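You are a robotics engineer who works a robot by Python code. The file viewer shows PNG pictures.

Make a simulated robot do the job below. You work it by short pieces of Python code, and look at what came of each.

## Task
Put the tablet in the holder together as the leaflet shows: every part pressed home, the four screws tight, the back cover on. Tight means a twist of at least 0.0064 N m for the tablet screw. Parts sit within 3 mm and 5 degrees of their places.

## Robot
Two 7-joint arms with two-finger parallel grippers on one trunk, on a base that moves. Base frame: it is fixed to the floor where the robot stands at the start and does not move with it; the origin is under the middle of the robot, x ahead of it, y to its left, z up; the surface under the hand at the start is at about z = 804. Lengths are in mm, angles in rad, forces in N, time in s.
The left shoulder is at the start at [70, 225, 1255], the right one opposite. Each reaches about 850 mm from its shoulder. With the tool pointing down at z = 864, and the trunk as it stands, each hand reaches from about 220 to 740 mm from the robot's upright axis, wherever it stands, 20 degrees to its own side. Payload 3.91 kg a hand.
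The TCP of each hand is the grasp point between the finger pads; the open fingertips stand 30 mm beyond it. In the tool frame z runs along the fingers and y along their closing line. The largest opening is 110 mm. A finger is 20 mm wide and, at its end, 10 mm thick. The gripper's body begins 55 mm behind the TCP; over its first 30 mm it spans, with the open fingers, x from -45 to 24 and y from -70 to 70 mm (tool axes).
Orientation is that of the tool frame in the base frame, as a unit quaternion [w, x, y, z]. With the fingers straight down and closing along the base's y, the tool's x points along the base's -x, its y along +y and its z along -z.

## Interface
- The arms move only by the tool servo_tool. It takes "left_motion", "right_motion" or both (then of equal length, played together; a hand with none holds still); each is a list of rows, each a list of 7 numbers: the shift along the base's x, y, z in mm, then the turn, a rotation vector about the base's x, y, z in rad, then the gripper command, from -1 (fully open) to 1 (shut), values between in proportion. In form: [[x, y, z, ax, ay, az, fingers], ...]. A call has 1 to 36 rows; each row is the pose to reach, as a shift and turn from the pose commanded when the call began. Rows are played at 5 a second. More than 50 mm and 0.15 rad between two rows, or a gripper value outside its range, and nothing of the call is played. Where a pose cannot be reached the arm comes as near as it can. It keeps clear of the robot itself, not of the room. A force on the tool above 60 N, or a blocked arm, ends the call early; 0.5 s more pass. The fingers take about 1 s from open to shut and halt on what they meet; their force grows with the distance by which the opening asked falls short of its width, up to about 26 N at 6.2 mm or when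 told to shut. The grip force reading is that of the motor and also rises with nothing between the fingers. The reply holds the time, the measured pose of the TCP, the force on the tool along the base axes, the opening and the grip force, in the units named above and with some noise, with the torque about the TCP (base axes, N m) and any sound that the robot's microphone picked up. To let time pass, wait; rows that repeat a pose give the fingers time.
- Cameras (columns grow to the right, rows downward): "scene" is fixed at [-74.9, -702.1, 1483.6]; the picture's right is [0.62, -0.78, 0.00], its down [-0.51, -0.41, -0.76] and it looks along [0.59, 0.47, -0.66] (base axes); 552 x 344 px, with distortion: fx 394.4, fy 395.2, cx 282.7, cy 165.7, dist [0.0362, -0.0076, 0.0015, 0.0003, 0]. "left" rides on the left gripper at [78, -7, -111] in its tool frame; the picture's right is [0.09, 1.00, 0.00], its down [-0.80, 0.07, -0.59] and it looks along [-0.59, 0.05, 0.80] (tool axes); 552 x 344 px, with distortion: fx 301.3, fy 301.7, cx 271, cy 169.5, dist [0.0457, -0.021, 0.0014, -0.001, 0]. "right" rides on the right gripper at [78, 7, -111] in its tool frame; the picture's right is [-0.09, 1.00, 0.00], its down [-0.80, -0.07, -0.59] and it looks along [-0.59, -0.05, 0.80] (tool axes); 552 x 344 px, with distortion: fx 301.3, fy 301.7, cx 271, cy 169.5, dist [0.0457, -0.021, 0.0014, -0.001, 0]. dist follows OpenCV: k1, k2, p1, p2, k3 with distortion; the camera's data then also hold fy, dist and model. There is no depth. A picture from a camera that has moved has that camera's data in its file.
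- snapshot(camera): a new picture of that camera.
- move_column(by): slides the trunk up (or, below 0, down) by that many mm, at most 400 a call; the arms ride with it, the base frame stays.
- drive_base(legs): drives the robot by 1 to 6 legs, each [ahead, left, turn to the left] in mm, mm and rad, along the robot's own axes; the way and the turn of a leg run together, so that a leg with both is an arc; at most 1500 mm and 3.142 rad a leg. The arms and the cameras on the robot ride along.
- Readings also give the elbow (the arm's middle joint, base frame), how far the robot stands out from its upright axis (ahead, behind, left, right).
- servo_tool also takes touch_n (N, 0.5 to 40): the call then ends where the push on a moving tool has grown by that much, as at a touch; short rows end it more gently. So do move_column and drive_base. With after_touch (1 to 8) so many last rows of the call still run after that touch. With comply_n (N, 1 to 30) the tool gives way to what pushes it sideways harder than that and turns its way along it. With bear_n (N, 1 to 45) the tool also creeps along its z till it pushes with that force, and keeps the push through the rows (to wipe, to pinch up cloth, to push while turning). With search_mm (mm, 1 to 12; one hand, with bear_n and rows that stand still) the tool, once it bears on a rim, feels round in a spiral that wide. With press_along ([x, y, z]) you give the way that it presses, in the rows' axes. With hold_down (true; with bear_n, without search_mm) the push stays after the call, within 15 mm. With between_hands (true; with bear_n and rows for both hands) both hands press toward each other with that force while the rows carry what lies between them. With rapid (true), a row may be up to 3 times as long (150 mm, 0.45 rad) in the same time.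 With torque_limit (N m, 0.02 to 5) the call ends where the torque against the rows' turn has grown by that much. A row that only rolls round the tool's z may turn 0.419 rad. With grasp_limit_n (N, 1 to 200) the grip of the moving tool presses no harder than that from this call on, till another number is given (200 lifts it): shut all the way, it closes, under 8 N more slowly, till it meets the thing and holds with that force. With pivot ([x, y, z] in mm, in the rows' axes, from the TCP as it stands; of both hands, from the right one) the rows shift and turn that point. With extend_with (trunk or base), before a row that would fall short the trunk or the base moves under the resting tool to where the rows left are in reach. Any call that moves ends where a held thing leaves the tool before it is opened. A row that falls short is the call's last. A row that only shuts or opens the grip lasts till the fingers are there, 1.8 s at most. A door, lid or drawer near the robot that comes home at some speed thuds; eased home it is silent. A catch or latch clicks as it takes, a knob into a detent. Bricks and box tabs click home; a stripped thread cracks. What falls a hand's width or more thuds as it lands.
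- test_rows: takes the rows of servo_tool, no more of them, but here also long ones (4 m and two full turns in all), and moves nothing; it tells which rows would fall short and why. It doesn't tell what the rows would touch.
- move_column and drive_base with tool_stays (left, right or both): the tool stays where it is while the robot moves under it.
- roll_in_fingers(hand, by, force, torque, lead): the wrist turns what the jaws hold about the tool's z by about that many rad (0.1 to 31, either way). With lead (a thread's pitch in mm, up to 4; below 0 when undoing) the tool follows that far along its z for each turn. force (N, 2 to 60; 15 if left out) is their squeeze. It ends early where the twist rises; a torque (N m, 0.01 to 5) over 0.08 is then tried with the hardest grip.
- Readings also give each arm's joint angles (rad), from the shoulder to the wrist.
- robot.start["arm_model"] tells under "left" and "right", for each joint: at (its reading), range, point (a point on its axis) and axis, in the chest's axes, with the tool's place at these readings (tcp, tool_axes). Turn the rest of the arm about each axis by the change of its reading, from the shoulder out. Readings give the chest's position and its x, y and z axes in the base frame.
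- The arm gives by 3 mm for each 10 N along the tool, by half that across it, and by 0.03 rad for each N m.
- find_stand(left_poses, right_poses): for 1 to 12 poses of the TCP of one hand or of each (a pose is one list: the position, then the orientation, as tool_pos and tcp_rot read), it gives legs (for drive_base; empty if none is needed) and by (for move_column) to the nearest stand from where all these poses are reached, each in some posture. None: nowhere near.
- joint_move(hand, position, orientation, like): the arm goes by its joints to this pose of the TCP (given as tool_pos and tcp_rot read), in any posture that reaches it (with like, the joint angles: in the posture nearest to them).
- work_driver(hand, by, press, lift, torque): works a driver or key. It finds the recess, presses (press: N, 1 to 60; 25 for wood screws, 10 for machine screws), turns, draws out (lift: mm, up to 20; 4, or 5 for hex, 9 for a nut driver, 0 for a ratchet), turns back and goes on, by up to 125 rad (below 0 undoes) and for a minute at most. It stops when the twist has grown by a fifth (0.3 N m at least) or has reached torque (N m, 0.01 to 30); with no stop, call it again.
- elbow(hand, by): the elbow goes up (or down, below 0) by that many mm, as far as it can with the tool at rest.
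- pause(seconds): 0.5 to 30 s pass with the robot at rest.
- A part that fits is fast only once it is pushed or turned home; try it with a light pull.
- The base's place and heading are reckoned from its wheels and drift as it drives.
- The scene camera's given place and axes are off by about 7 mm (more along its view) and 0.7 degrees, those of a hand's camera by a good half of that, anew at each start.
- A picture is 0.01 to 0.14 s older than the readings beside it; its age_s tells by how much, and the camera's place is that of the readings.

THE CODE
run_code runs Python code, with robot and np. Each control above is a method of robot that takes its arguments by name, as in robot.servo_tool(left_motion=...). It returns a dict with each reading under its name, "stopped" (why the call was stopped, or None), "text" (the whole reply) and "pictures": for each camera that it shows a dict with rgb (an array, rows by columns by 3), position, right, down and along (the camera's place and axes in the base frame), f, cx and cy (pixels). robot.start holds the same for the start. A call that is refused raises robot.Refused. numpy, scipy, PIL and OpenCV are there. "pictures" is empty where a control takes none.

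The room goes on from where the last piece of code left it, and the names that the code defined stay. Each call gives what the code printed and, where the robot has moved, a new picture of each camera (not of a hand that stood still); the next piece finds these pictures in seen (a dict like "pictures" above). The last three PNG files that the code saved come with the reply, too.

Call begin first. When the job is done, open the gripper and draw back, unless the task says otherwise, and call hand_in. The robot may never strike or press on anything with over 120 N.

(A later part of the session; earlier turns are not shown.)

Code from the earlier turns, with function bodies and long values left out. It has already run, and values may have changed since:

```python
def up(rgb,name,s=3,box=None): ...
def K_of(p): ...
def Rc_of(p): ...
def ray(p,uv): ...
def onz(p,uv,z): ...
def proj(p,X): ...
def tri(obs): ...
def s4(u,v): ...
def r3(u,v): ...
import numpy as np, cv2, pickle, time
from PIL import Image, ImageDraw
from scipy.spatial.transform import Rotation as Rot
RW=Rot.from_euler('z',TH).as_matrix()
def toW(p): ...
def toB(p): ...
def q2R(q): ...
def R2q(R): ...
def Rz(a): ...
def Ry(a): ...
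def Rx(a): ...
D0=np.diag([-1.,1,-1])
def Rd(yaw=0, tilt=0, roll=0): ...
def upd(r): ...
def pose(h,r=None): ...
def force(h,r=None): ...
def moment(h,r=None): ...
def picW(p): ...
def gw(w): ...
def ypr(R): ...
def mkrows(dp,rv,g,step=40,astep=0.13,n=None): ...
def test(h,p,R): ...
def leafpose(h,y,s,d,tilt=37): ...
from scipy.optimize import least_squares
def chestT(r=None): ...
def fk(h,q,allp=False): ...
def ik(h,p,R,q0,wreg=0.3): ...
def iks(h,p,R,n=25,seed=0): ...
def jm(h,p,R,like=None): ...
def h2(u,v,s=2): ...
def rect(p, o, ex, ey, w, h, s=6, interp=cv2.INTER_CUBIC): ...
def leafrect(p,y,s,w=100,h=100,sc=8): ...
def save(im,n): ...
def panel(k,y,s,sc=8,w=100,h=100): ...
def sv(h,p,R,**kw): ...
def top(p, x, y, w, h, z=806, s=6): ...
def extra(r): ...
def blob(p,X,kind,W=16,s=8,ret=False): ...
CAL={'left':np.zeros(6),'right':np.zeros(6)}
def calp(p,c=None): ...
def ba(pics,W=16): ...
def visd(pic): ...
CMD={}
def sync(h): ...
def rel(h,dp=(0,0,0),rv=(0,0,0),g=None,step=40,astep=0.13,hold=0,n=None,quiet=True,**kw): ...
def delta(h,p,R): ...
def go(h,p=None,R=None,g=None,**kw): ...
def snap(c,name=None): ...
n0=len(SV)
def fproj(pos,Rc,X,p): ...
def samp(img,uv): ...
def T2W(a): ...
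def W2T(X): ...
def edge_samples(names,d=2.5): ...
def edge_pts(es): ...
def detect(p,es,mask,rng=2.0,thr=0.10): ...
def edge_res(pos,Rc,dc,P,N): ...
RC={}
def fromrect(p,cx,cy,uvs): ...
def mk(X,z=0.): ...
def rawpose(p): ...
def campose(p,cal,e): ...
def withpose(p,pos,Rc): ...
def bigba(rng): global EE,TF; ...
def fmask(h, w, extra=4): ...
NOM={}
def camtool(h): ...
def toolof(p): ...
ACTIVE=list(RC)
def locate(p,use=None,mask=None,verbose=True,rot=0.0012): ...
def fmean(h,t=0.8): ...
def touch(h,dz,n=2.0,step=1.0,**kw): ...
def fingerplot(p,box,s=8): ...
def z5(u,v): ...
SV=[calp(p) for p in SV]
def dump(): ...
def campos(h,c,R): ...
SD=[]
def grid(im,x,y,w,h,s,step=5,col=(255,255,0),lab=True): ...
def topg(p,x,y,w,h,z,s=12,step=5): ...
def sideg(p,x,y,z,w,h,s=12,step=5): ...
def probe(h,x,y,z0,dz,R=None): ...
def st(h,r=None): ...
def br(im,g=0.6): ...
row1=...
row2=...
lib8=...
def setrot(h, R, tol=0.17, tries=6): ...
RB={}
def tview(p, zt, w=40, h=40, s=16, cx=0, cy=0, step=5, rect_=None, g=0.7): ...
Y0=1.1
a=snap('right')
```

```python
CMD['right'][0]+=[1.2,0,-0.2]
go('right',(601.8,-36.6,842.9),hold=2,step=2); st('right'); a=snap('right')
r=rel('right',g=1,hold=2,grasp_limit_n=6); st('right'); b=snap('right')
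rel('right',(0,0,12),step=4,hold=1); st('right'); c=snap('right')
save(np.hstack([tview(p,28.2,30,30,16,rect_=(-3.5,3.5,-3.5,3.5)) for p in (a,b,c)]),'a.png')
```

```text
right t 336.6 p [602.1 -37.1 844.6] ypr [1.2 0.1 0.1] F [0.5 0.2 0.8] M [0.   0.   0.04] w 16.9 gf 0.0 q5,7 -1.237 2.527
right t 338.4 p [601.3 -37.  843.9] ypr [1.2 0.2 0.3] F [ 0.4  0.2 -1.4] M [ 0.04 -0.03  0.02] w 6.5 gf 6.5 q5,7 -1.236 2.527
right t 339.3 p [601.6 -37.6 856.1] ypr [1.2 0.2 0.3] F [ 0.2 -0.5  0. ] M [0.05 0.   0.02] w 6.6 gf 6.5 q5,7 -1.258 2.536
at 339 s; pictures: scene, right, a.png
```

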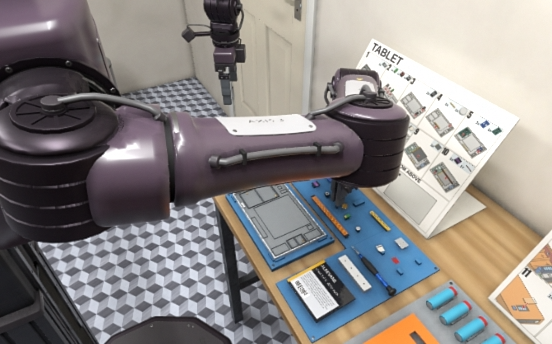

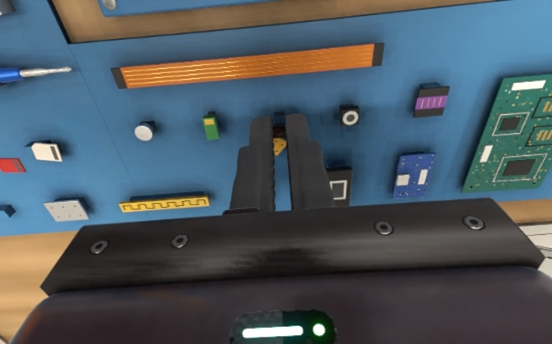

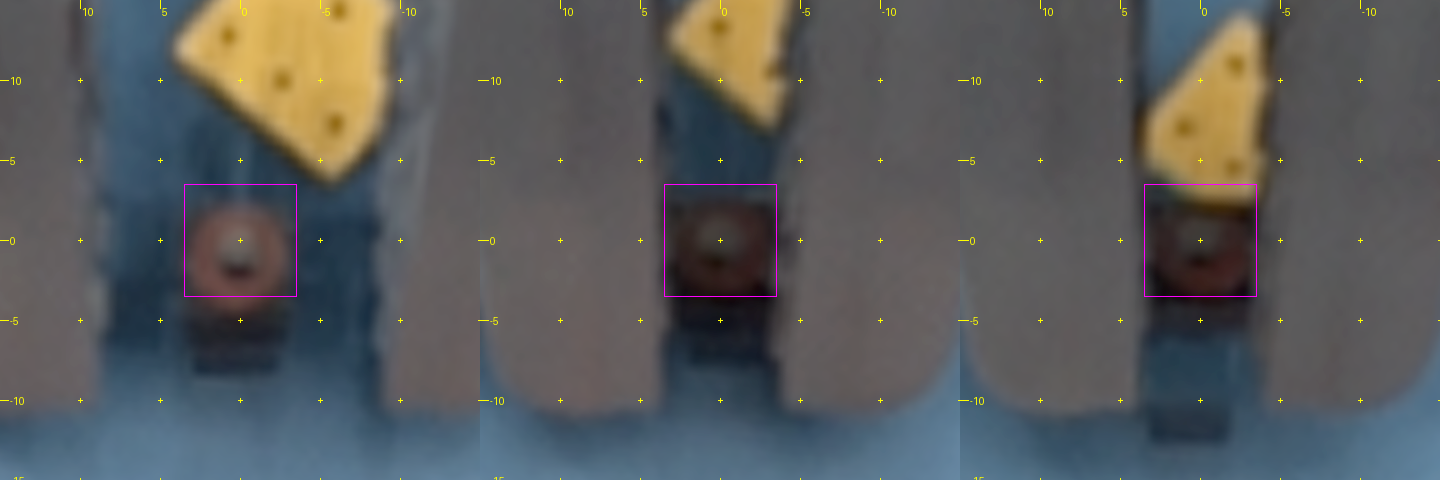

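```python
go('right',(600,-36,872)); go('right',(490,10,872)); go('right',(490,10,852),hold=2); a=locate(snap('right'))
r=rel('right',(0,0,-8),step=0.5,touch_n=2.0); print(fmean('right')); b=locate(snap('right'))
rel('right',(0,0,-0.7),hold=1); print(fmean('right')); c=locate(snap('right'))
zt=toolof(c)[0][2]-815.3
save(np.hstack([tview(a,zt,24,24,24,step=2),tview(c,zt,24,24,24,step=2)]),'a.png'); print(zt)
```

```text
locate n 211 med 0.023 e [-0.29  0.14  0.06] [ 0.05  0.02 -0.02] tcp [488.52   8.94 854.23] vs cmd [-1.48 -1.06  2.23]
   >> stopped in row 16 (right hand): the force on the tool changed by as much as was asked; the commanded pose now lies on the row's line, as far along as the tool got
right t 345.8 p [489.5   9.5 845.5] ypr [1.2 0.2 0.3] F [ 0.5 -0.6  2.4] M [ 0.03  0.01 -0.01] w 6.6 gf 6.4 q5,7 -1.288 2.869
[0.04 0.13 1.16]
  locate n 213 med 0.026 e [-0.59 -0.33  1.83] [-0.04  0.01 -0.04] tcp [488.68   9.09 847.47] vs cmd [-1.32 -0.91  1.97]
[ 0.24 -0.01  1.46]
  locate n 212 med 0.028 e [-0.63 -0.32  1.87] [-0.04  0.01 -0.04] tcp [489.2    9.16 847.22] vs cmd [-0.8  -0.84  2.42]
31.924390731605172
at 348 s; pictures: scene, right, a.png
```

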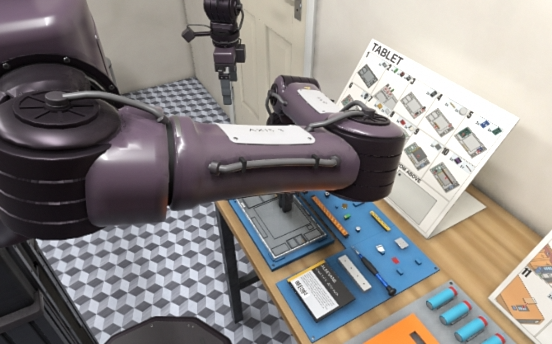

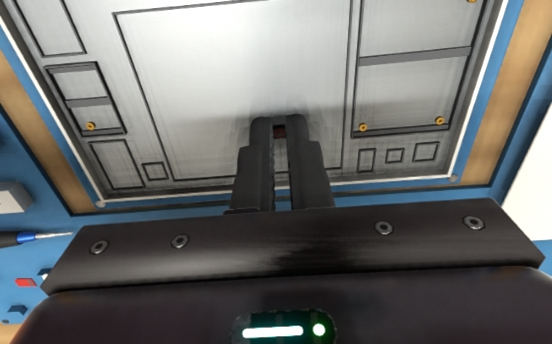

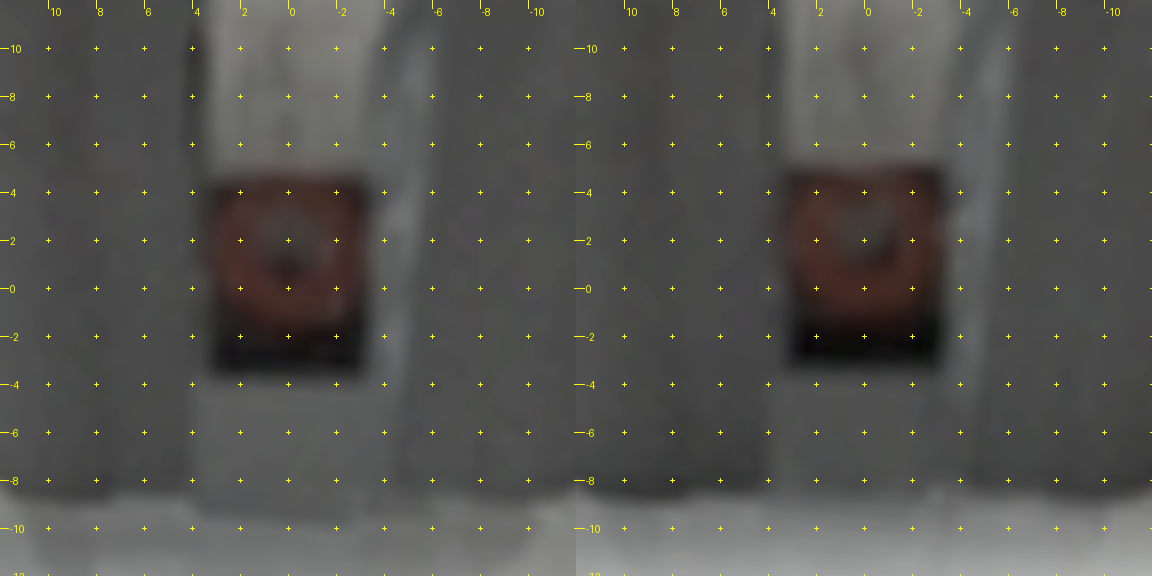

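```python
lib9=r'''
def ctr(n): v=RC[n]; return T2W([(v[0]+v[1])/2,(v[2]+v[3])/2,v[4]])
def vloc(h,verbose=False,**kw):
    p=locate(snap(h),verbose=verbose,**kw); return p,toolof(p)[0]
def vs(h,tgt,tol=0.15,ztol=0.35,tries=12,loc=None,gain=0.8):
    tgt=np.array(tgt,float)
    for i in range(tries):
        p,t=(loc or vloc)(h); e=tgt-t
        if np.abs(e[:2]).max()<tol and abs(e[2])<ztol: break
        rel(h,e*(1 if np.linalg.norm(e)>1 else gain),hold=1)
    else: p,t=(loc or vloc)(h); e=tgt-t
    CMD[h][0]=t.copy(); print('  vs',i,'tcp',t,'err',-e,'ypr',ypr(toolof(p)[1])); return p
def wview(p,c,z,w=30,h=30,s=20,step=5,g=0.7): return grid(br(top(p,c[0],c[1],w,h,z,s),g),c[0],c[1],w,h,s,step)
'''
exec(lib9)
CMD['right'][0]=toolof(c)[0].copy()
rel('right',(0,0,12))
C=ctr('fcam'); tg=np.array([C[0]+0.35,C[1],849.2])
go('right',(tg[0],tg[1],859),step=25); p=vs('right',(tg[0],tg[1],854),0.4,0.6)
p=vs('right',tg)
save(np.hstack([wview(p,C,815.8,36,30),tview(p,31.92,24,30,20,step=2)]),'a.png')
```

```text
vs 1 tcp [510.57  74.96 853.63] err [-0.28  0.27 -0.37] ypr [1.09 0.04 0.16]
  vs 10 tcp [510.7   74.75 849.39] err [-0.15  0.07  0.19] ypr [ 1.06 -0.04  0.17]
at 356 s; pictures: scene, right, a.png
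```

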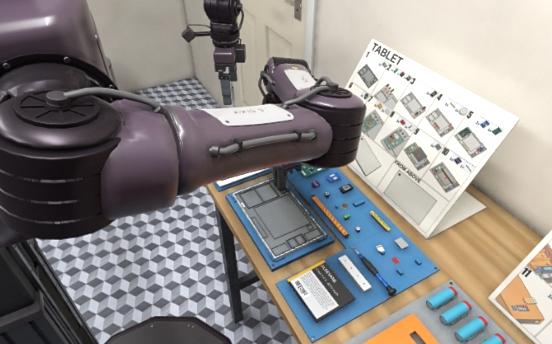

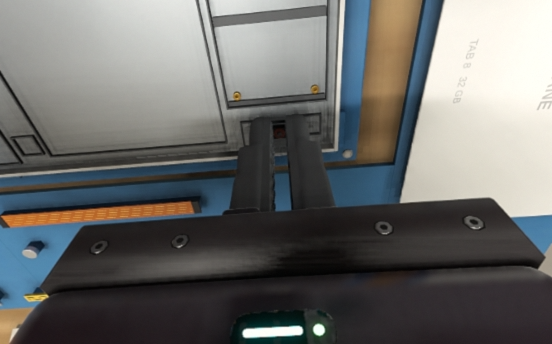

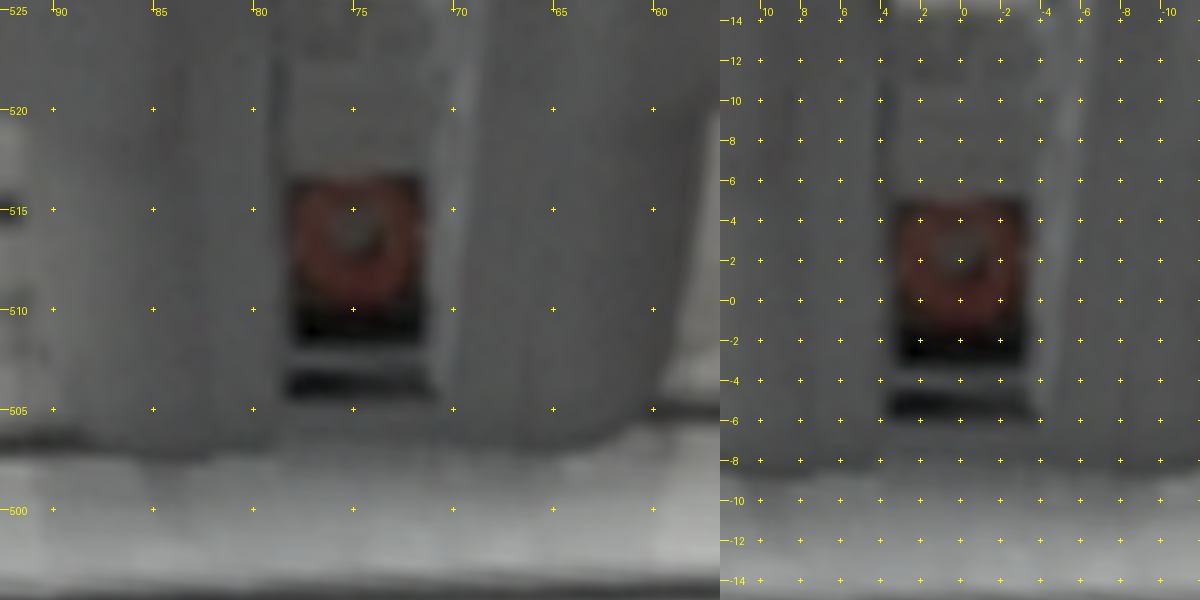

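```python
rel('right',(0.1,-0.05,-2.2),hold=1); print(fmean('right')); p,t=vloc('right',True)
save(np.hstack([wview(p,C,815.8,36,30),tview(p,31.92,24,30,20,step=2)]),'a.png')
```

```text
[-0.18  1.1   1.81]
  locate n 90 med 0.035 e [-0.76  0.66  1.79] [-0.08  0.01  0.08] tcp [510.86  74.84 847.85] vs cmd [0.06 0.14 0.66]
at 357 s; pictures: scene, a.png
```

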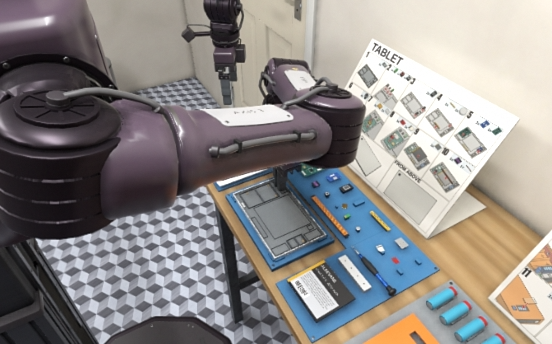

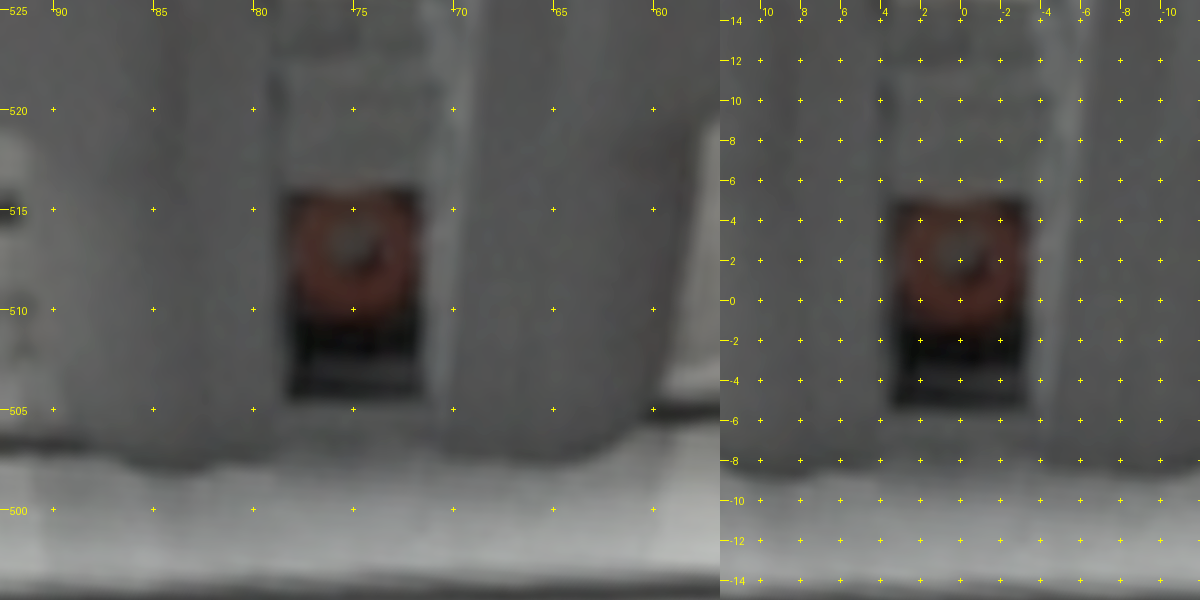

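```python
CMD['right'][0]=t-[0,0,0.6]
rel('right',g=gw(12),hold=3); st('right'); rel('right',(0,0,10),step=3)
go('right',(C[0]+25,C[1],862),g=gw(60),hold=3); p,t=vloc('right',True)
go('right',(C[0]+55,C[1],866),hold=2); p2,t=vloc('right',True)
save(np.hstack([wview(p,C,819.2,40,30),wview(p2,C,819.2,40,30)]),'a.png')
```

```text
right t 358.6 p [512.1  75.3 846.9] ypr [1.2 0.1 0.2] F [-0.3  1.7  2.1] M [ 0.02  0.02 -0.02] w 11.1 gf 0.0 q5,7 -1.306 2.813
  locate n 89 med 0.027 e [-1.26  0.36  0.76] [-0.05  0.01  0.06] tcp [535.36  75.8  861.43] vs cmd [-0.14  1.12 -0.57]
  locate n 45 med 0.034 e [-0.6  -0.47  1.12] [-0.02  0.02  0.05] tcp [565.82  75.42 865.99] vs cmd [ 0.32  0.74 -0.01]
at 361 s; pictures: scene, right, a.png
```

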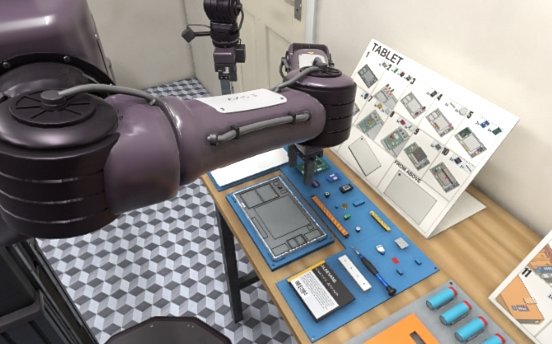

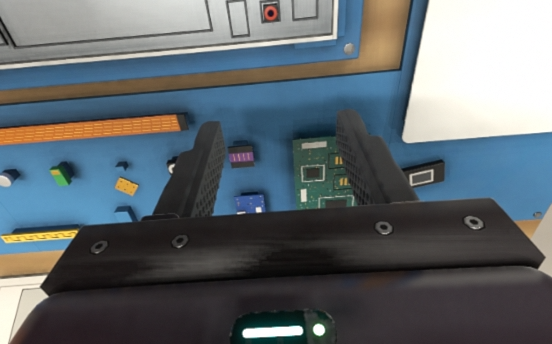

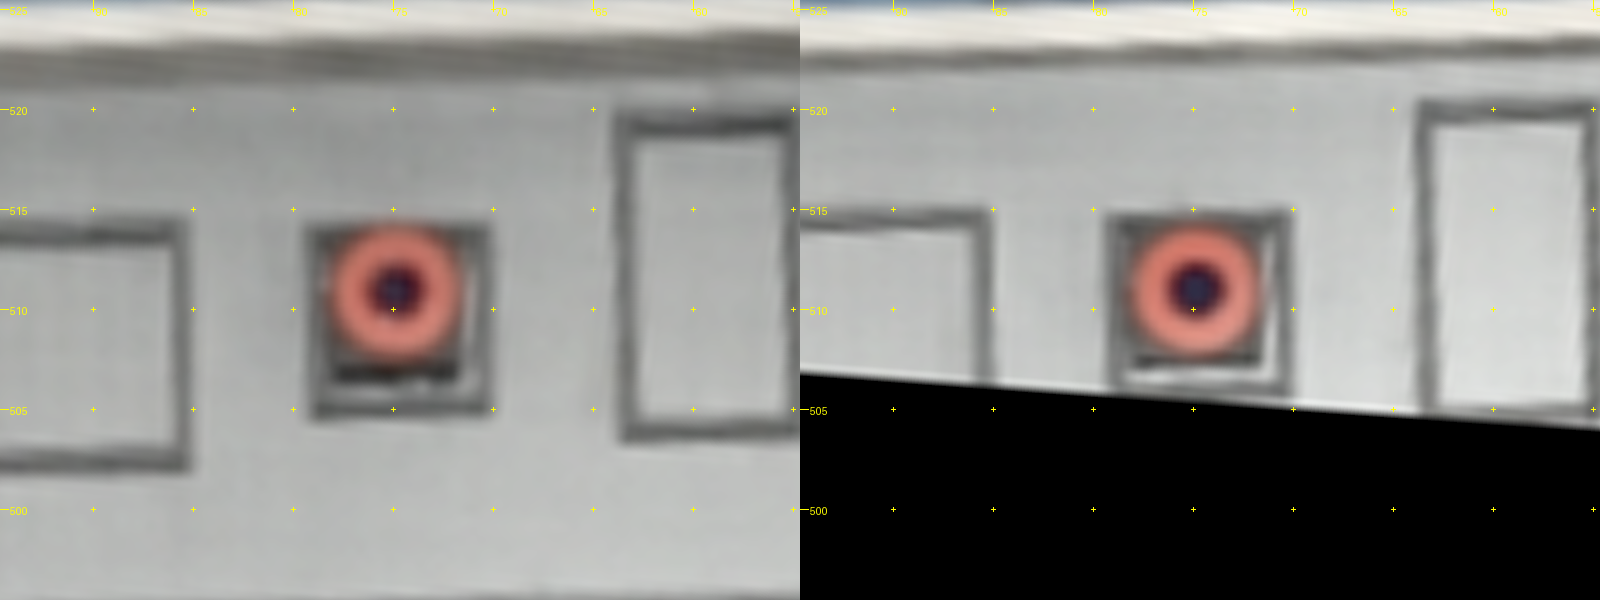

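```python
def press(h,steps,dz=0.8,fmax=15,loc=None):
    for i in range(steps):
        r=rel(h,(0,0,-dz),hold=2); F=RW.T@np.array(r[h+'_mean force']); p,t=(loc or vloc)(h)
        print('   press',i,'F',F.round(1),'tcp',t,'cmd z',CMD[h][0][2].round(2))
        if F[2]>fmax: break
    return p,t
CMD['right'][0]=t.copy()
go('right',(480,20,866),g=1,grasp_limit_n=15); vs('right',(480,20,848),0.6,0.5); press('right',6,fmax=5)
rel('right',(0,0,12)); go('right',(480,44,858)); 
Cr=T2W([20,41.76,0]); vs('right',(Cr[0],Cr[1]-7,849),0.6,0.5); press('right',6,fmax=5)
rel('right',(0,0,12)); go('right',(C[0],C[1],860)); vs('right',(C[0]+.3,C[1]+.2,851.5),0.4,0.4); p,t=press('right',10,fmax=14)
```

```text
vs 2 tcp [479.93  19.73 848.09] err [-0.07 -0.27  0.09] ypr [1.14 0.06 0.03]
   press 0 F [-0.3  0.1  0. ] tcp [480.16  19.82 848.16] cmd z 847.29
   press 1 F [-0.1  0.2 -0.2] tcp [479.94  19.6  846.78] cmd z 846.49
   press 2 F [0.6 0.6 0. ] tcp [479.99  18.81 846.04] cmd z 845.69
   press 3 F [-0.   0.1  0.8] tcp [479.89  18.93 845.86] cmd z 844.89
   press 4 F [-1.1 -0.4  1.9] tcp [479.95  18.93 845.84] cmd z 844.09
   press 5 F [-1.8 -0.7  4.8] tcp [479.95  18.93 845.83] cmd z 843.29
  vs 2 tcp [483.29  37.48 848.97] err [ 0.09  0.34 -0.03] ypr [ 1.13  0.05 -0.  ]
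   press 0 F [ 0.2  0.4 -0.1] tcp [483.9   37.64 848.3 ] cmd z 848.17
   press 1 F [ 0.2 -0.1  0.3] tcp [483.49  38.08 847.78] cmd z 847.37
   press 2 F [0.2 0.9 1.6] tcp [483.49  38.03 847.71] cmd z 846.57
   press 3 F [-0.6  1.3  3.9] tcp [483.49  37.95 847.58] cmd z 845.77
   press 4 F [0.  1.3 3.9] tcp [483.5   37.94 847.58] cmd z 844.97
   press 5 F [-0.5  1.2  6.6] tcp [483.49  37.93 847.43] cmd z 844.17
  vs 6 tcp [510.82  74.85 851.38] err [ 0.02 -0.03 -0.12] ypr [1.15 0.06 0.01]
   press 0 F [0.1 0.1 0.2] tcp [510.12  74.56 850.42] cmd z 850.58
   press 1 F [ 0.1 -0.4 -0. ] tcp [510.36  75.27 849.81] cmd z 849.78
   press 2 F [0.4 0.3 0.9] tcp [509.62  75.19 849.51] cmd z 848.98
   >> heard: snap
   press 3 F [-0.7 -0.8  2.6] tcp [509.81  75.13 849.61] cmd z 848.18
   press 4 F [-1.4 -1.1  4.5] tcp [509.83  75.14 849.58] cmd z 847.38
   press 5 F [-0.5 -1.6  7.2] tcp [509.74  75.2  849.52] cmd z 846.58
   press 6 F [-1.9 -1.7  9.1] tcp [509.82  75.18 849.49] cmd z 845.78
   press 7 F [-2.5 -1.4 11.8] tcp [509.82  75.19 849.46] cmd z 844.98
   press 8 F [-2.5 -2.  11.7] tcp [509.84  75.19 849.45] cmd z 844.18
   press 9 F [-2.9 -2.2 14.4] tcp [509.84  75.21 849.42] cmd z 843.38
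at 389 s; pictures: scene, right
```

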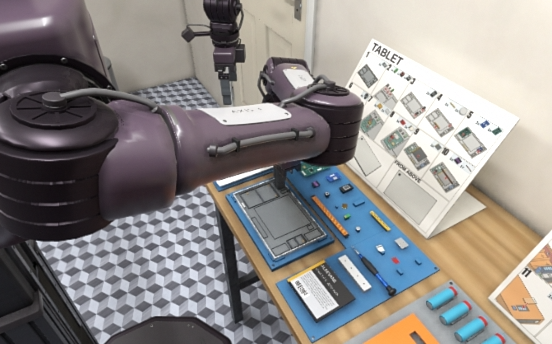

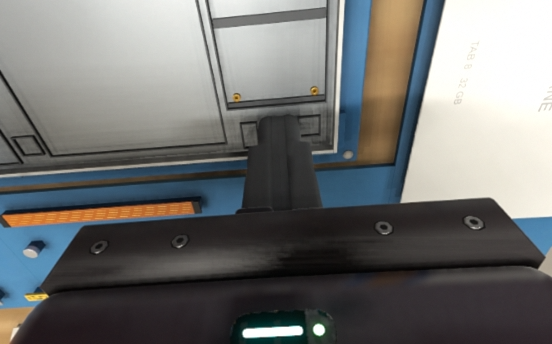

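```python
CMD['right'][0]=t-[0,0,6.0]
rel('right',(0,0,18),step=5)
CAL['right'][:3]=NOM['right'][1].T@(np.array((79.45,2.6,-115.25))-NOM['right'][0])
ACTIVE.remove('fcam')
lib10=r'''
def gray(p): 
    g=np.asarray(p['rgb']).astype(np.float32); g=np.log(g+12)@np.array([.55,.25,.2],np.float32)
    g=g-cv2.GaussianBlur(g,(0,0),6); return np.clip(128+g*150,0,255).astype(np.uint8)
def vo(ref,p,zp=810.,verbose=False,excl=None,rot=0.001):
    h=p['cam']; m=(cv2.dilate(fmask(h,ref['w'])|fmask(h,p['w']),np.ones((15,15),np.uint8))==0).astype(np.uint8); m[:6]=0;m[:,:8]=0;m[:,-8:]=0
    g0=gray(ref); pts=cv2.goodFeaturesToTrack(g0,150,0.04,7,mask=m,blockSize=5).reshape(-1,2)
    X=onz(ref,pts,zp); keep=np.linalg.norm(X[:,:2]-toolof(ref)[0][:2],axis=1)<135
    if excl is not None: keep&=~excl(X)
    pts=pts[keep];X=X[keep]
    vv,uu=np.mgrid[:344,:552]; G=onz(ref,np.c_[uu.ravel(),vv.ravel()],zp)
    e=np.zeros(6); cal=CAL[h]; g1=gray(p)
    e0=np.r_[0,0,0,ref.get('e',np.zeros(6))[3:]]; e=e0.copy()
    for it in range(3):
        pos,Rc=campose(p,cal,e); mp=fproj(pos,Rc,G,p).reshape(344,552,2).astype(np.float32)
        w=cv2.remap(g1,mp[...,0],mp[...,1],cv2.INTER_CUBIC,borderValue=128)
        q,ok,er=cv2.calcOpticalFlowPyrLK(g0,w,pts.astype(np.float32),None,winSize=(13,13),maxLevel=2 if it==0 else 0)
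        uv=fproj(pos,Rc,onz(ref,q,zp),p); ui=np.clip(uv.round().astype(int),0,[551,343]); ok=(ok.ravel()>0)&(m[ui[:,1],ui[:,0]]>0)&(er.ravel()<14)
        def f(e):
            pos,Rc=campose(p,cal,e); r=((fproj(pos,Rc,X[ok],p)-uv[ok])/0.25).ravel()
            return np.r_[np.sign(r)*np.sqrt(2*np.log1p(r*r/2))*0.7,(e-e0)/[2,2,2,rot,rot,rot]]
        s=least_squares(f,e,x_scale=[1,1,1,.005,.005,.005]); e=s.x
    q=withpose(p,*campose(p,cal,e)); q['e']=e
    if verbose: print('  vo n',ok.sum(),'med px',(np.median(np.abs(s.fun[:-6]))*0.25/0.7).round(2),'e',e[:3],np.degrees(e[3:]),'tcp',toolof(q)[0])
    return q
def voloc(ref,zp=810.,**kw):
    def loc(h,verbose=False):
        q=vo(ref,snap(h),zp,verbose,**kw); return q,toolof(q)[0]
    return loc
def settle(h,fz=1.5,dz=0.6,n=12):
    # step down until a light, lasting contact
    for i in range(n):
        r=rel(h,(0,0,-dz),hold=3); F=RW.T@np.array(r[h+'_mean force'])
        if F[2]>fz: break
    print('  settle',i,'F',F.round(1),'read',pose(h)[0]); return F
'''
exec(lib10)
go('right',(522,20,865)); vs('right',(522,20,855),0.6,0.6); settle('right',2); p,t=vloc('right',True); CMD['right'][0]=t-[0,0,.8]
rel('right',(0,0,14)); go('right',(490,0,866)); vs('right',(490,0,866),0.5,0.4)
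go('right',(602.5,-76,866)); go('right',(602.5,-76,848),step=6); settle('right'); ref=snap('right'); print(toolof(ref)[0],CMD['right'][0])
```

```text
vs 3 tcp [522.19  19.43 854.69] err [ 0.19 -0.57 -0.31] ypr [ 1.07  0.05 -0.03]
  settle 6 F [ 0.5 -1.1  2.2] read [522.31  18.92 851.5 ]
  locate n 150 med 0.028 e [-0.21  0.8   0.26] [-0.05 -0.02  0.03] tcp [521.86  19.69 851.23] vs cmd [-0.32  0.25  0.74]
  vs 2 tcp [489.88  -0.21 866.07] err [-0.12 -0.21  0.07] ypr [1.09 0.06 0.07]
  settle 4 F [ 0.6 -0.4  2.3] read [602.71 -75.1  844.7 ]
[602.33 -75.69 845.65] [602.5 -76.  845. ]
at 410 s; pictures: scene, right
```

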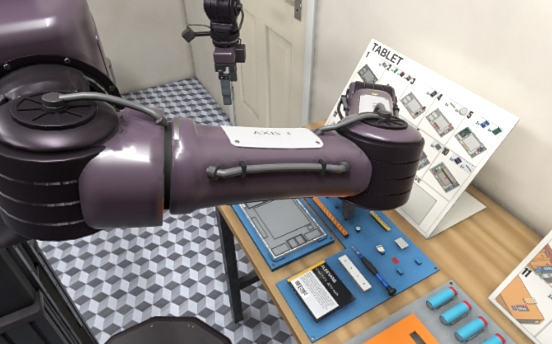

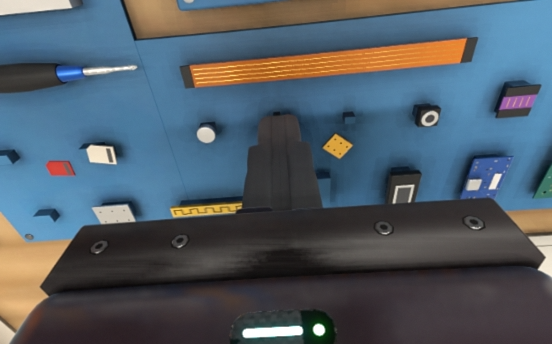

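```python
zt0=toolof(ref)[0][2]; CMD['right'][0]=toolof(ref)[0]-[0,0,.8]
rel('right',(0,0,5),step=2); rel('right',g=gw(16),hold=3)
L=voloc(ref); p,t=L('right',True)
save(wview(p,(602,-76),zt0-30,30,30),'a.png')
```

```text
vo n 52 med px 0.08 e [0.09 0.55 0.6 ] [ 0.03 -0.02  0.02] tcp [602.56 -75.39 850.01]
at 412 s; pictures: scene, right, a.png
```

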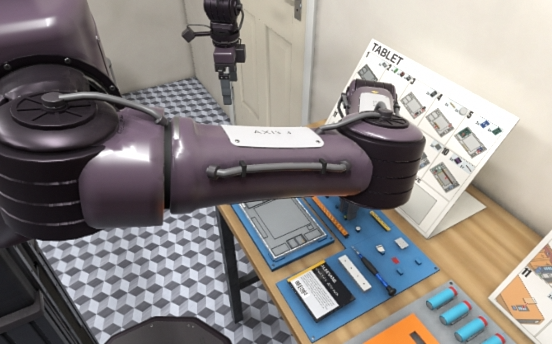

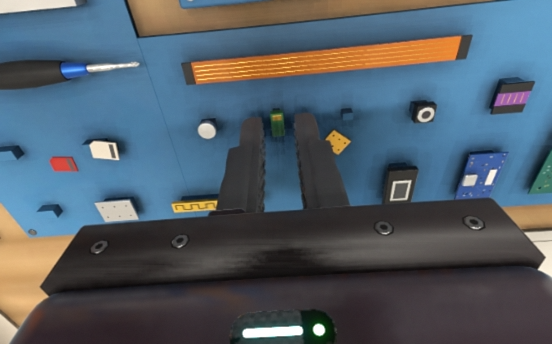

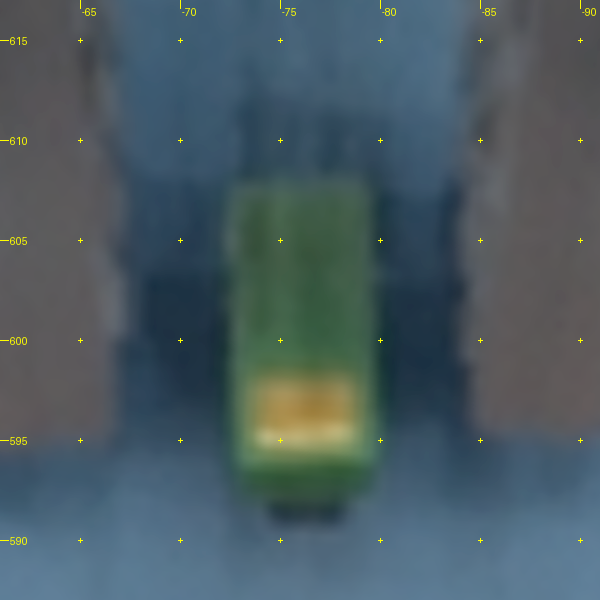

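```python
vs('right',(599.6,-76.15,zt0-1.7),0.3,0.2,loc=L)
rel('right',g=1,hold=2,grasp_limit_n=6); st('right'); p,t=L('right',True); eng=zt0-t[2]; print('engagement',eng)
rel('right',(0,0,12),step=4,hold=1); c=snap('right')
save(np.hstack([tview(q,30-eng,24,24,24,step=2) for q in (p,c)]),'a.png')
```

```text
vs 3 tcp [599.86 -76.05 843.85] err [ 0.26  0.1  -0.1 ] ypr [ 1.08  0.01 -0.03]
right t 416.1 p [599.4 -76.3 844.9] ypr [ 1.1 -0.   0. ] F [-0.2 -0.9  0. ] M [-0.03 -0.02  0.  ] w 6.4 gf 7.3 q5,7 -1.23 2.478
  vo n 53 med px 0.08 e [-1.65  0.66  0.04] [0.02 0.01 0.05] tcp [600.04 -76.23 844.31]
engagement 1.3404789615518666
at 417 s; pictures: scene, right, a.png
```

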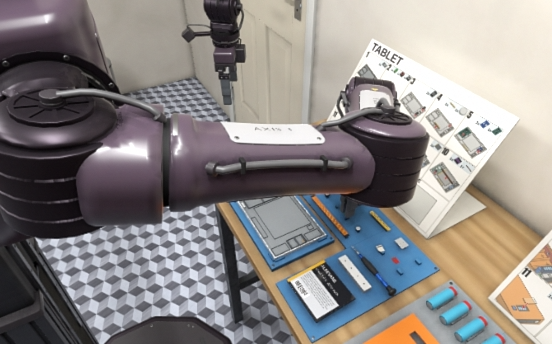

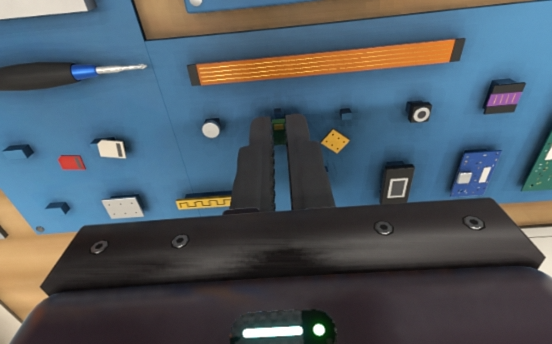

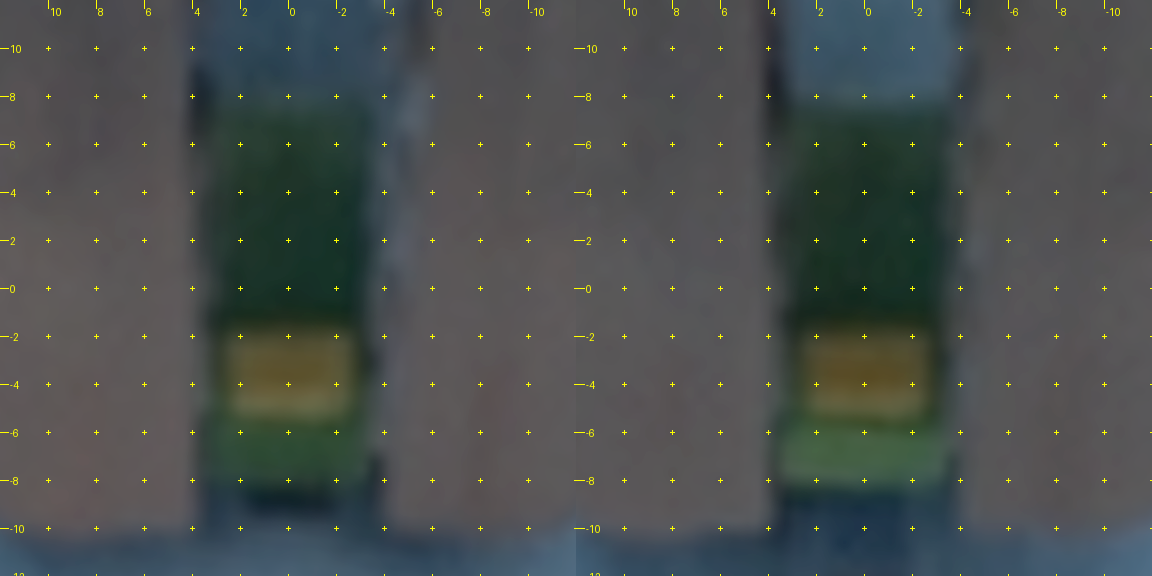

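```python
CMD['right'][0]=t+[0,0,12]
go('right',(600,-76,868)); C=ctr('jack'); tg=np.array([C[0]-1.05-0.05,C[1],852.2])
go('right',(tg[0],tg[1],864),step=25); vs('right',(tg[0],tg[1],857),0.5,0.6); vs('right',tg,0.2,0.4)
rel('right',(0,0,-2.4),hold=3); print(fmean('right')); p,t=vloc('right',True)
save(np.hstack([wview(p,C,815.8,36,30),tview(p,30-eng,24,30,20,step=2)]),'a.png')
```

```text
vs 2 tcp [511.89  58.39 856.53] err [ 0.17 -0.4  -0.47] ypr [ 1.11 -0.02  0.03]
  vs 1 tcp [511.71  58.89 852.52] err [-0.01  0.1   0.32] ypr [ 1.1  -0.02 -0.02]
[ 0.05  0.11 -0.15]
  locate n 113 med 0.035 e [0.46 1.09 0.66] [-0.06 -0.02  0.02] tcp [511.79  59.01 850.64] vs cmd [0.09 0.11 0.52]
at 423 s; pictures: scene, right, a.png
```

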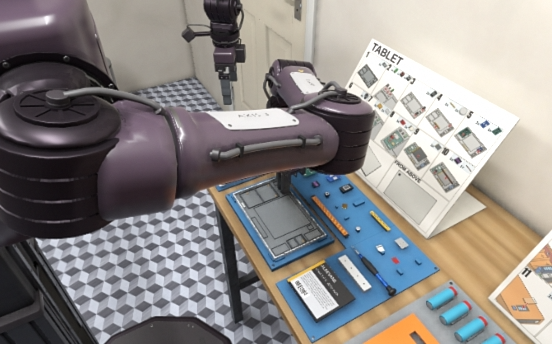

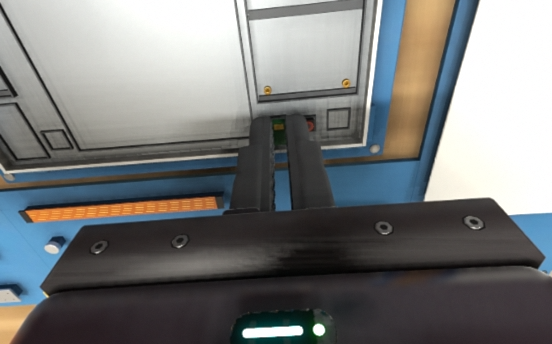

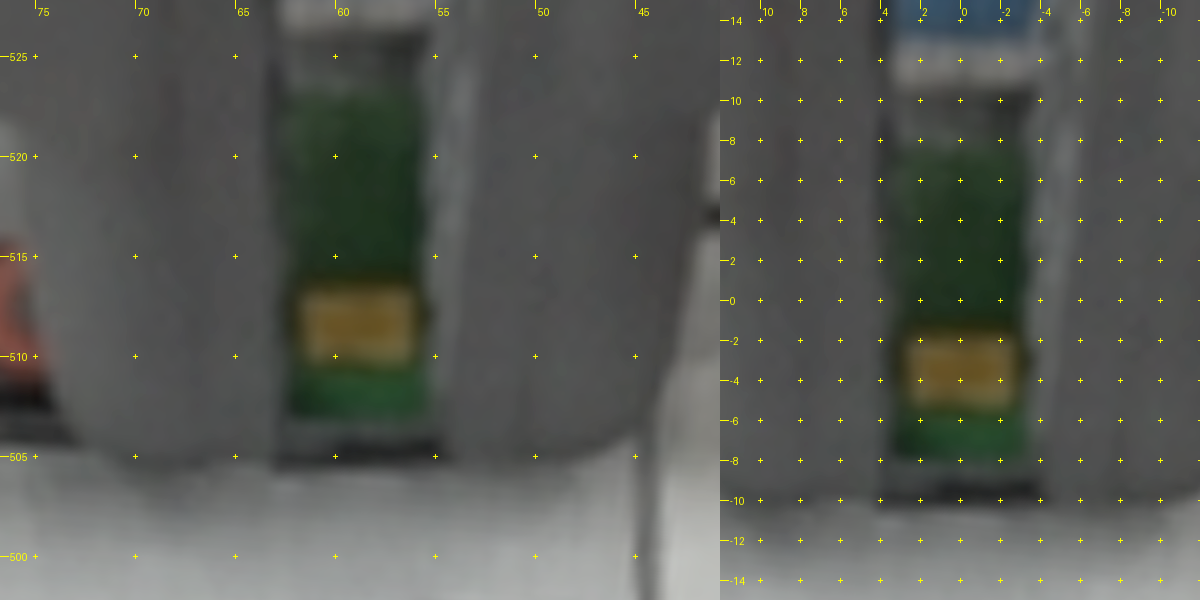

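```python
rel('right',(0,-0.15,-0.9),hold=3); print(fmean('right')); p,t=vloc('right',True)
if t[2]>849.8:
    rel('right',(0,0,849.3-t[2]),hold=3); print(fmean('right')); p,t=vloc('right',True)
CMD['right'][0]=t.copy()
rel('right',g=gw(11.5),hold=3); st('right'); rel('right',(0,0,10),step=3)
def inspect(h,C,z,w=40,hh=30,dx=48,zz=864,s=20,wd=60):
    go(h,None,g=gw(wd)) if False else None
    R=CMD[h][1]; ahead=-R[:,0]*[1,1,0]
    go(h,np.array([C[0],C[1],zz])+ahead*dx,g=gw(wd),hold=2); p,t=vloc(h,True); CMD[h][0]=t.copy()
    return wview(p,C,z,w,hh,s)
save(inspect('right',C,819.6),'a.png')
```

```text
[-0.12 -0.01 -0.01]
  locate n 114 med 0.032 e [0.31 0.15 0.96] [-0.07 -0.04  0.03] tcp [511.61  58.24 849.51] vs cmd [-0.1  -0.5   0.29]
right t 425.9 p [511.8  58.8 849.7] ypr [ 1.2 -0.   0.1] F [ 0.  -0.3  0.4] M [-0.02  0.02  0.01] w 11.5 gf 0.0 q5,7 -1.316 2.812
  locate n 68 med 0.021 e [-1.46  0.41  0.58] [-0.01  0.02 -0.01] tcp [560.59  60.78 863.94] vs cmd [-0.22  1.06 -0.06]
at 428 s; pictures: scene, right, a.png
```

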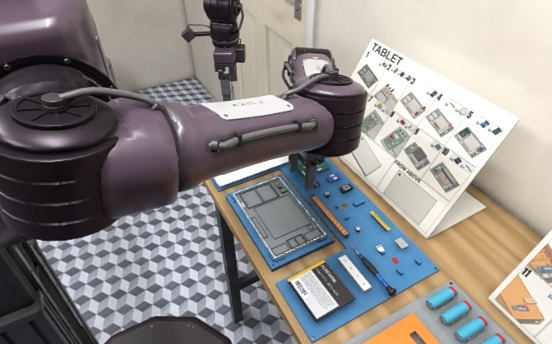

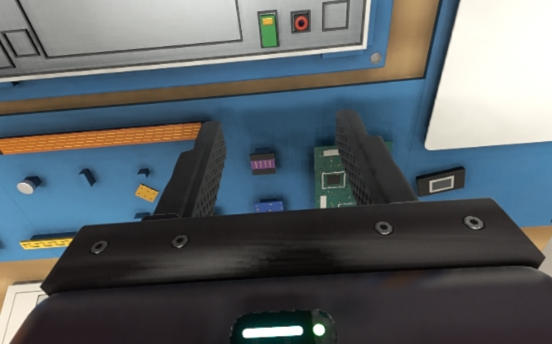

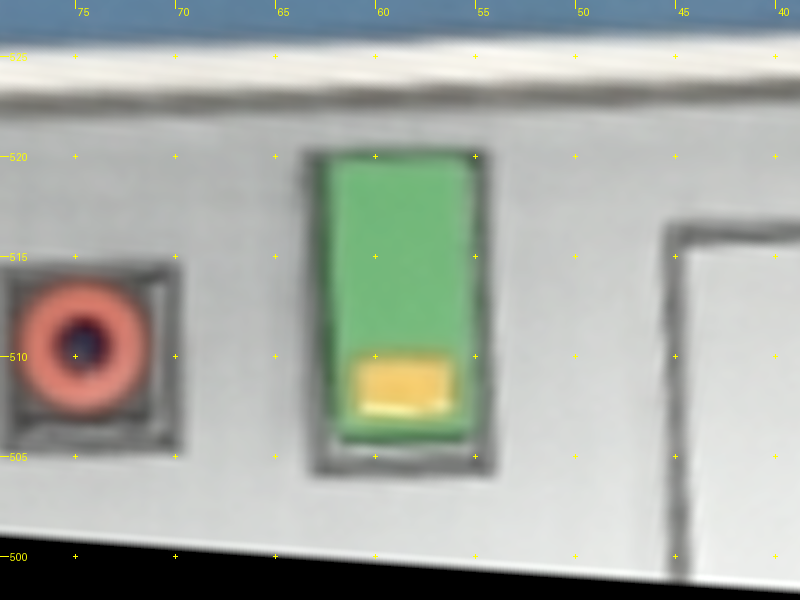

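```python
def presshome(h,xy,ztop,fmax=9,R=None,loc=None,zs=864,steps=9):
    go(h,(xy[0],xy[1],zs),R,g=1,step=25,hold=2,grasp_limit_n=15); vs(h,(xy[0],xy[1],ztop+31.8),0.5,0.5,loc=loc)
    p,t=press(h,steps,dz=0.9,fmax=fmax,loc=loc); d=t[2]-CMD[h][0][2]
    rel(h,(0,0,d+12),step=4); return p,t
presshome('right',(510.5,57),819.8); ACTIVE.remove('jack')
def refgrab(h,xy,ztop,R=None,zs=868):
    go(h,(CMD[h][0][0],CMD[h][0][1],zs)); go(h,(xy[0],xy[1],zs),R,g=1,grasp_limit_n=15,hold=1); go(h,(xy[0],xy[1],ztop+32.5),step=6); settle(h); ref=snap(h)
    t=toolof(ref)[0]; print('ref',t,'cmd',CMD[h][0]); CMD[h][0]=t-[0,0,.8]; return ref,t[2]
ref,zt0=refgrab('right',(600.5,2.5),816.3)
rel('right',(0,0,5),step=2); rel('right',g=gw(20),hold=3)
L=voloc(ref); p,t=L('right',True)
save(wview(p,(600,2.5),zt0-30,30,30),'a.png')
```

```text
vs 2 tcp [510.73  56.78 851.35] err [ 0.23 -0.22 -0.25] ypr [ 1.07 -0.2   0.05]
   press 0 F [-0.5  0.3 -0.6] tcp [510.8   56.86 851.43] cmd z 850.45
   press 1 F [-0.2 -0.4 -0.2] tcp [510.63  56.78 849.89] cmd z 849.55
   >> heard: snap
   press 2 F [0.5 0.6 1.7] tcp [510.56  56.65 849.81] cmd z 848.65
   press 3 F [-1.2  0.1  4. ] tcp [510.61  56.66 849.76] cmd z 847.75
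   press 4 F [0.1 0.2 7. ] tcp [510.59  56.64 849.67] cmd z 846.85
   press 5 F [0.4 0.3 6.7] tcp [510.57  56.65 849.67] cmd z 845.95
   press 6 F [-2.3 -0.4  9.8] tcp [510.68  56.67 849.66] cmd z 845.05
  settle 6 F [-0.5 -0.4  2.5] read [601.25   2.36 845.8 ]
ref [602.77   3.98 846.88] cmd [600.5   2.5 844.6]
  vo n 92 med px 0.08 e [-0.24  1.49  2.49] [ 0.03 -0.04  0.02] tcp [602.34   3.71 851.03]
at 450 s; pictures: scene, right, a.png
```

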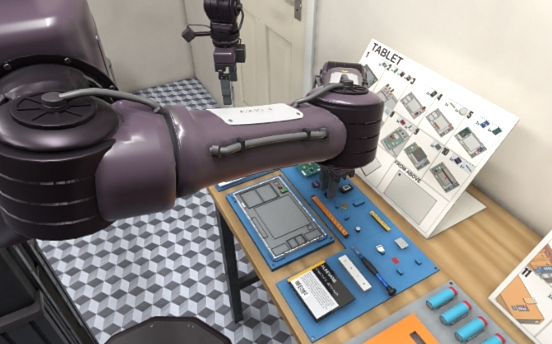

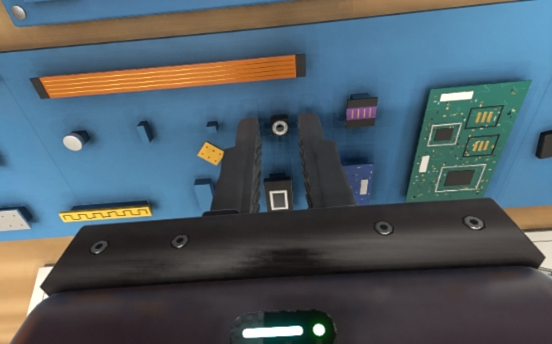

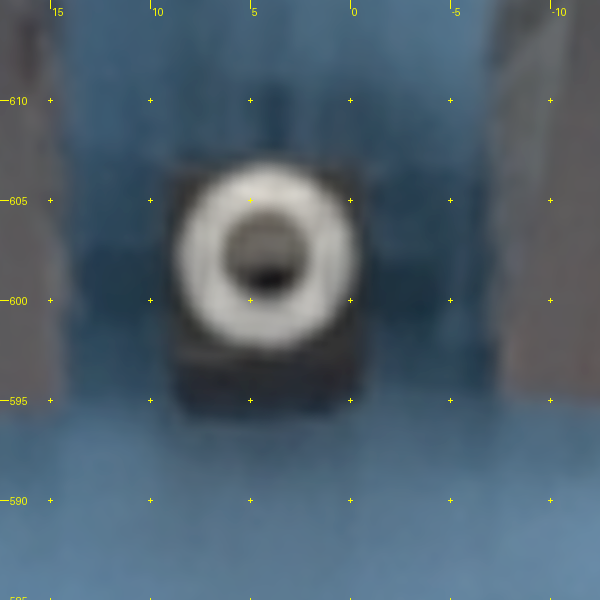

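```python
def grab(h,L,c,zt0,eng,lim=6,off=0.,lift=12,tol=0.3):
    R=CMD[h][1]; ahead=-R[:,0]*[1,1,0]
    vs(h,np.array([c[0],c[1],zt0-eng])-ahead*off,tol,0.2,loc=L)
    rel(h,g=1,hold=2,grasp_limit_n=lim); st(h); p,t=L(h,True); eng=zt0-t[2]; o=(np.array([c[0],c[1],0])-t)@ahead
    print('engagement',eng,'offset ahead',o); CMD[h][0]=t.copy()
    rel(h,(0,0,lift),step=4,hold=1); return p,snap(h),eng,o
p,c,eng,o=grab('right',L,(602.05,4.2),zt0,1.6)
save(np.hstack([tview(q,30-eng,24,24,24,step=2) for q in (p,c)]),'a.png')
C=ctr('rcam'); tg=np.array([C[0]-o,C[1],852.2])
go('right',(600,4,868)); go('right',(tg[0],tg[1],864),step=25); vs('right',(tg[0],tg[1],857),0.5,0.6); p=vs('right',tg,0.25,0.3)
save(np.hstack([wview(p,C,815.8,36,30),tview(p,30-eng,24,30,20,step=2)]),'b.png')
```

```text
vs 11 tcp [602.26   4.09 845.13] err [ 0.21 -0.11 -0.15] ypr [ 1.08 -0.27  0.04]
right t 456.8 p [600.4   1.9 844.7] ypr [1.  0.1 0. ] F [-0.8  0.9 -0.6] M [ 0.   -0.01  0.  ] w 9.4 gf 8.6 q5,7 -1.253 2.536
  vo n 97 med px 0.08 e [0.38 1.26 0.62] [ 0.04 -0.02  0.09] tcp [601.66   4.22 845.55]
engagement 1.3272824865906614 offset ahead 0.3898005294970578
  vs 1 tcp [509.26  91.77 857.3 ] err [0.48 0.19 0.3 ] ypr [ 1.05  0.09 -0.04]
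  vs 9 tcp [508.9   91.39 852.24] err [ 0.11 -0.19  0.04] ypr [1.03 0.09 0.02]
at 465 s; pictures: scene, right, a.png, b.png
```

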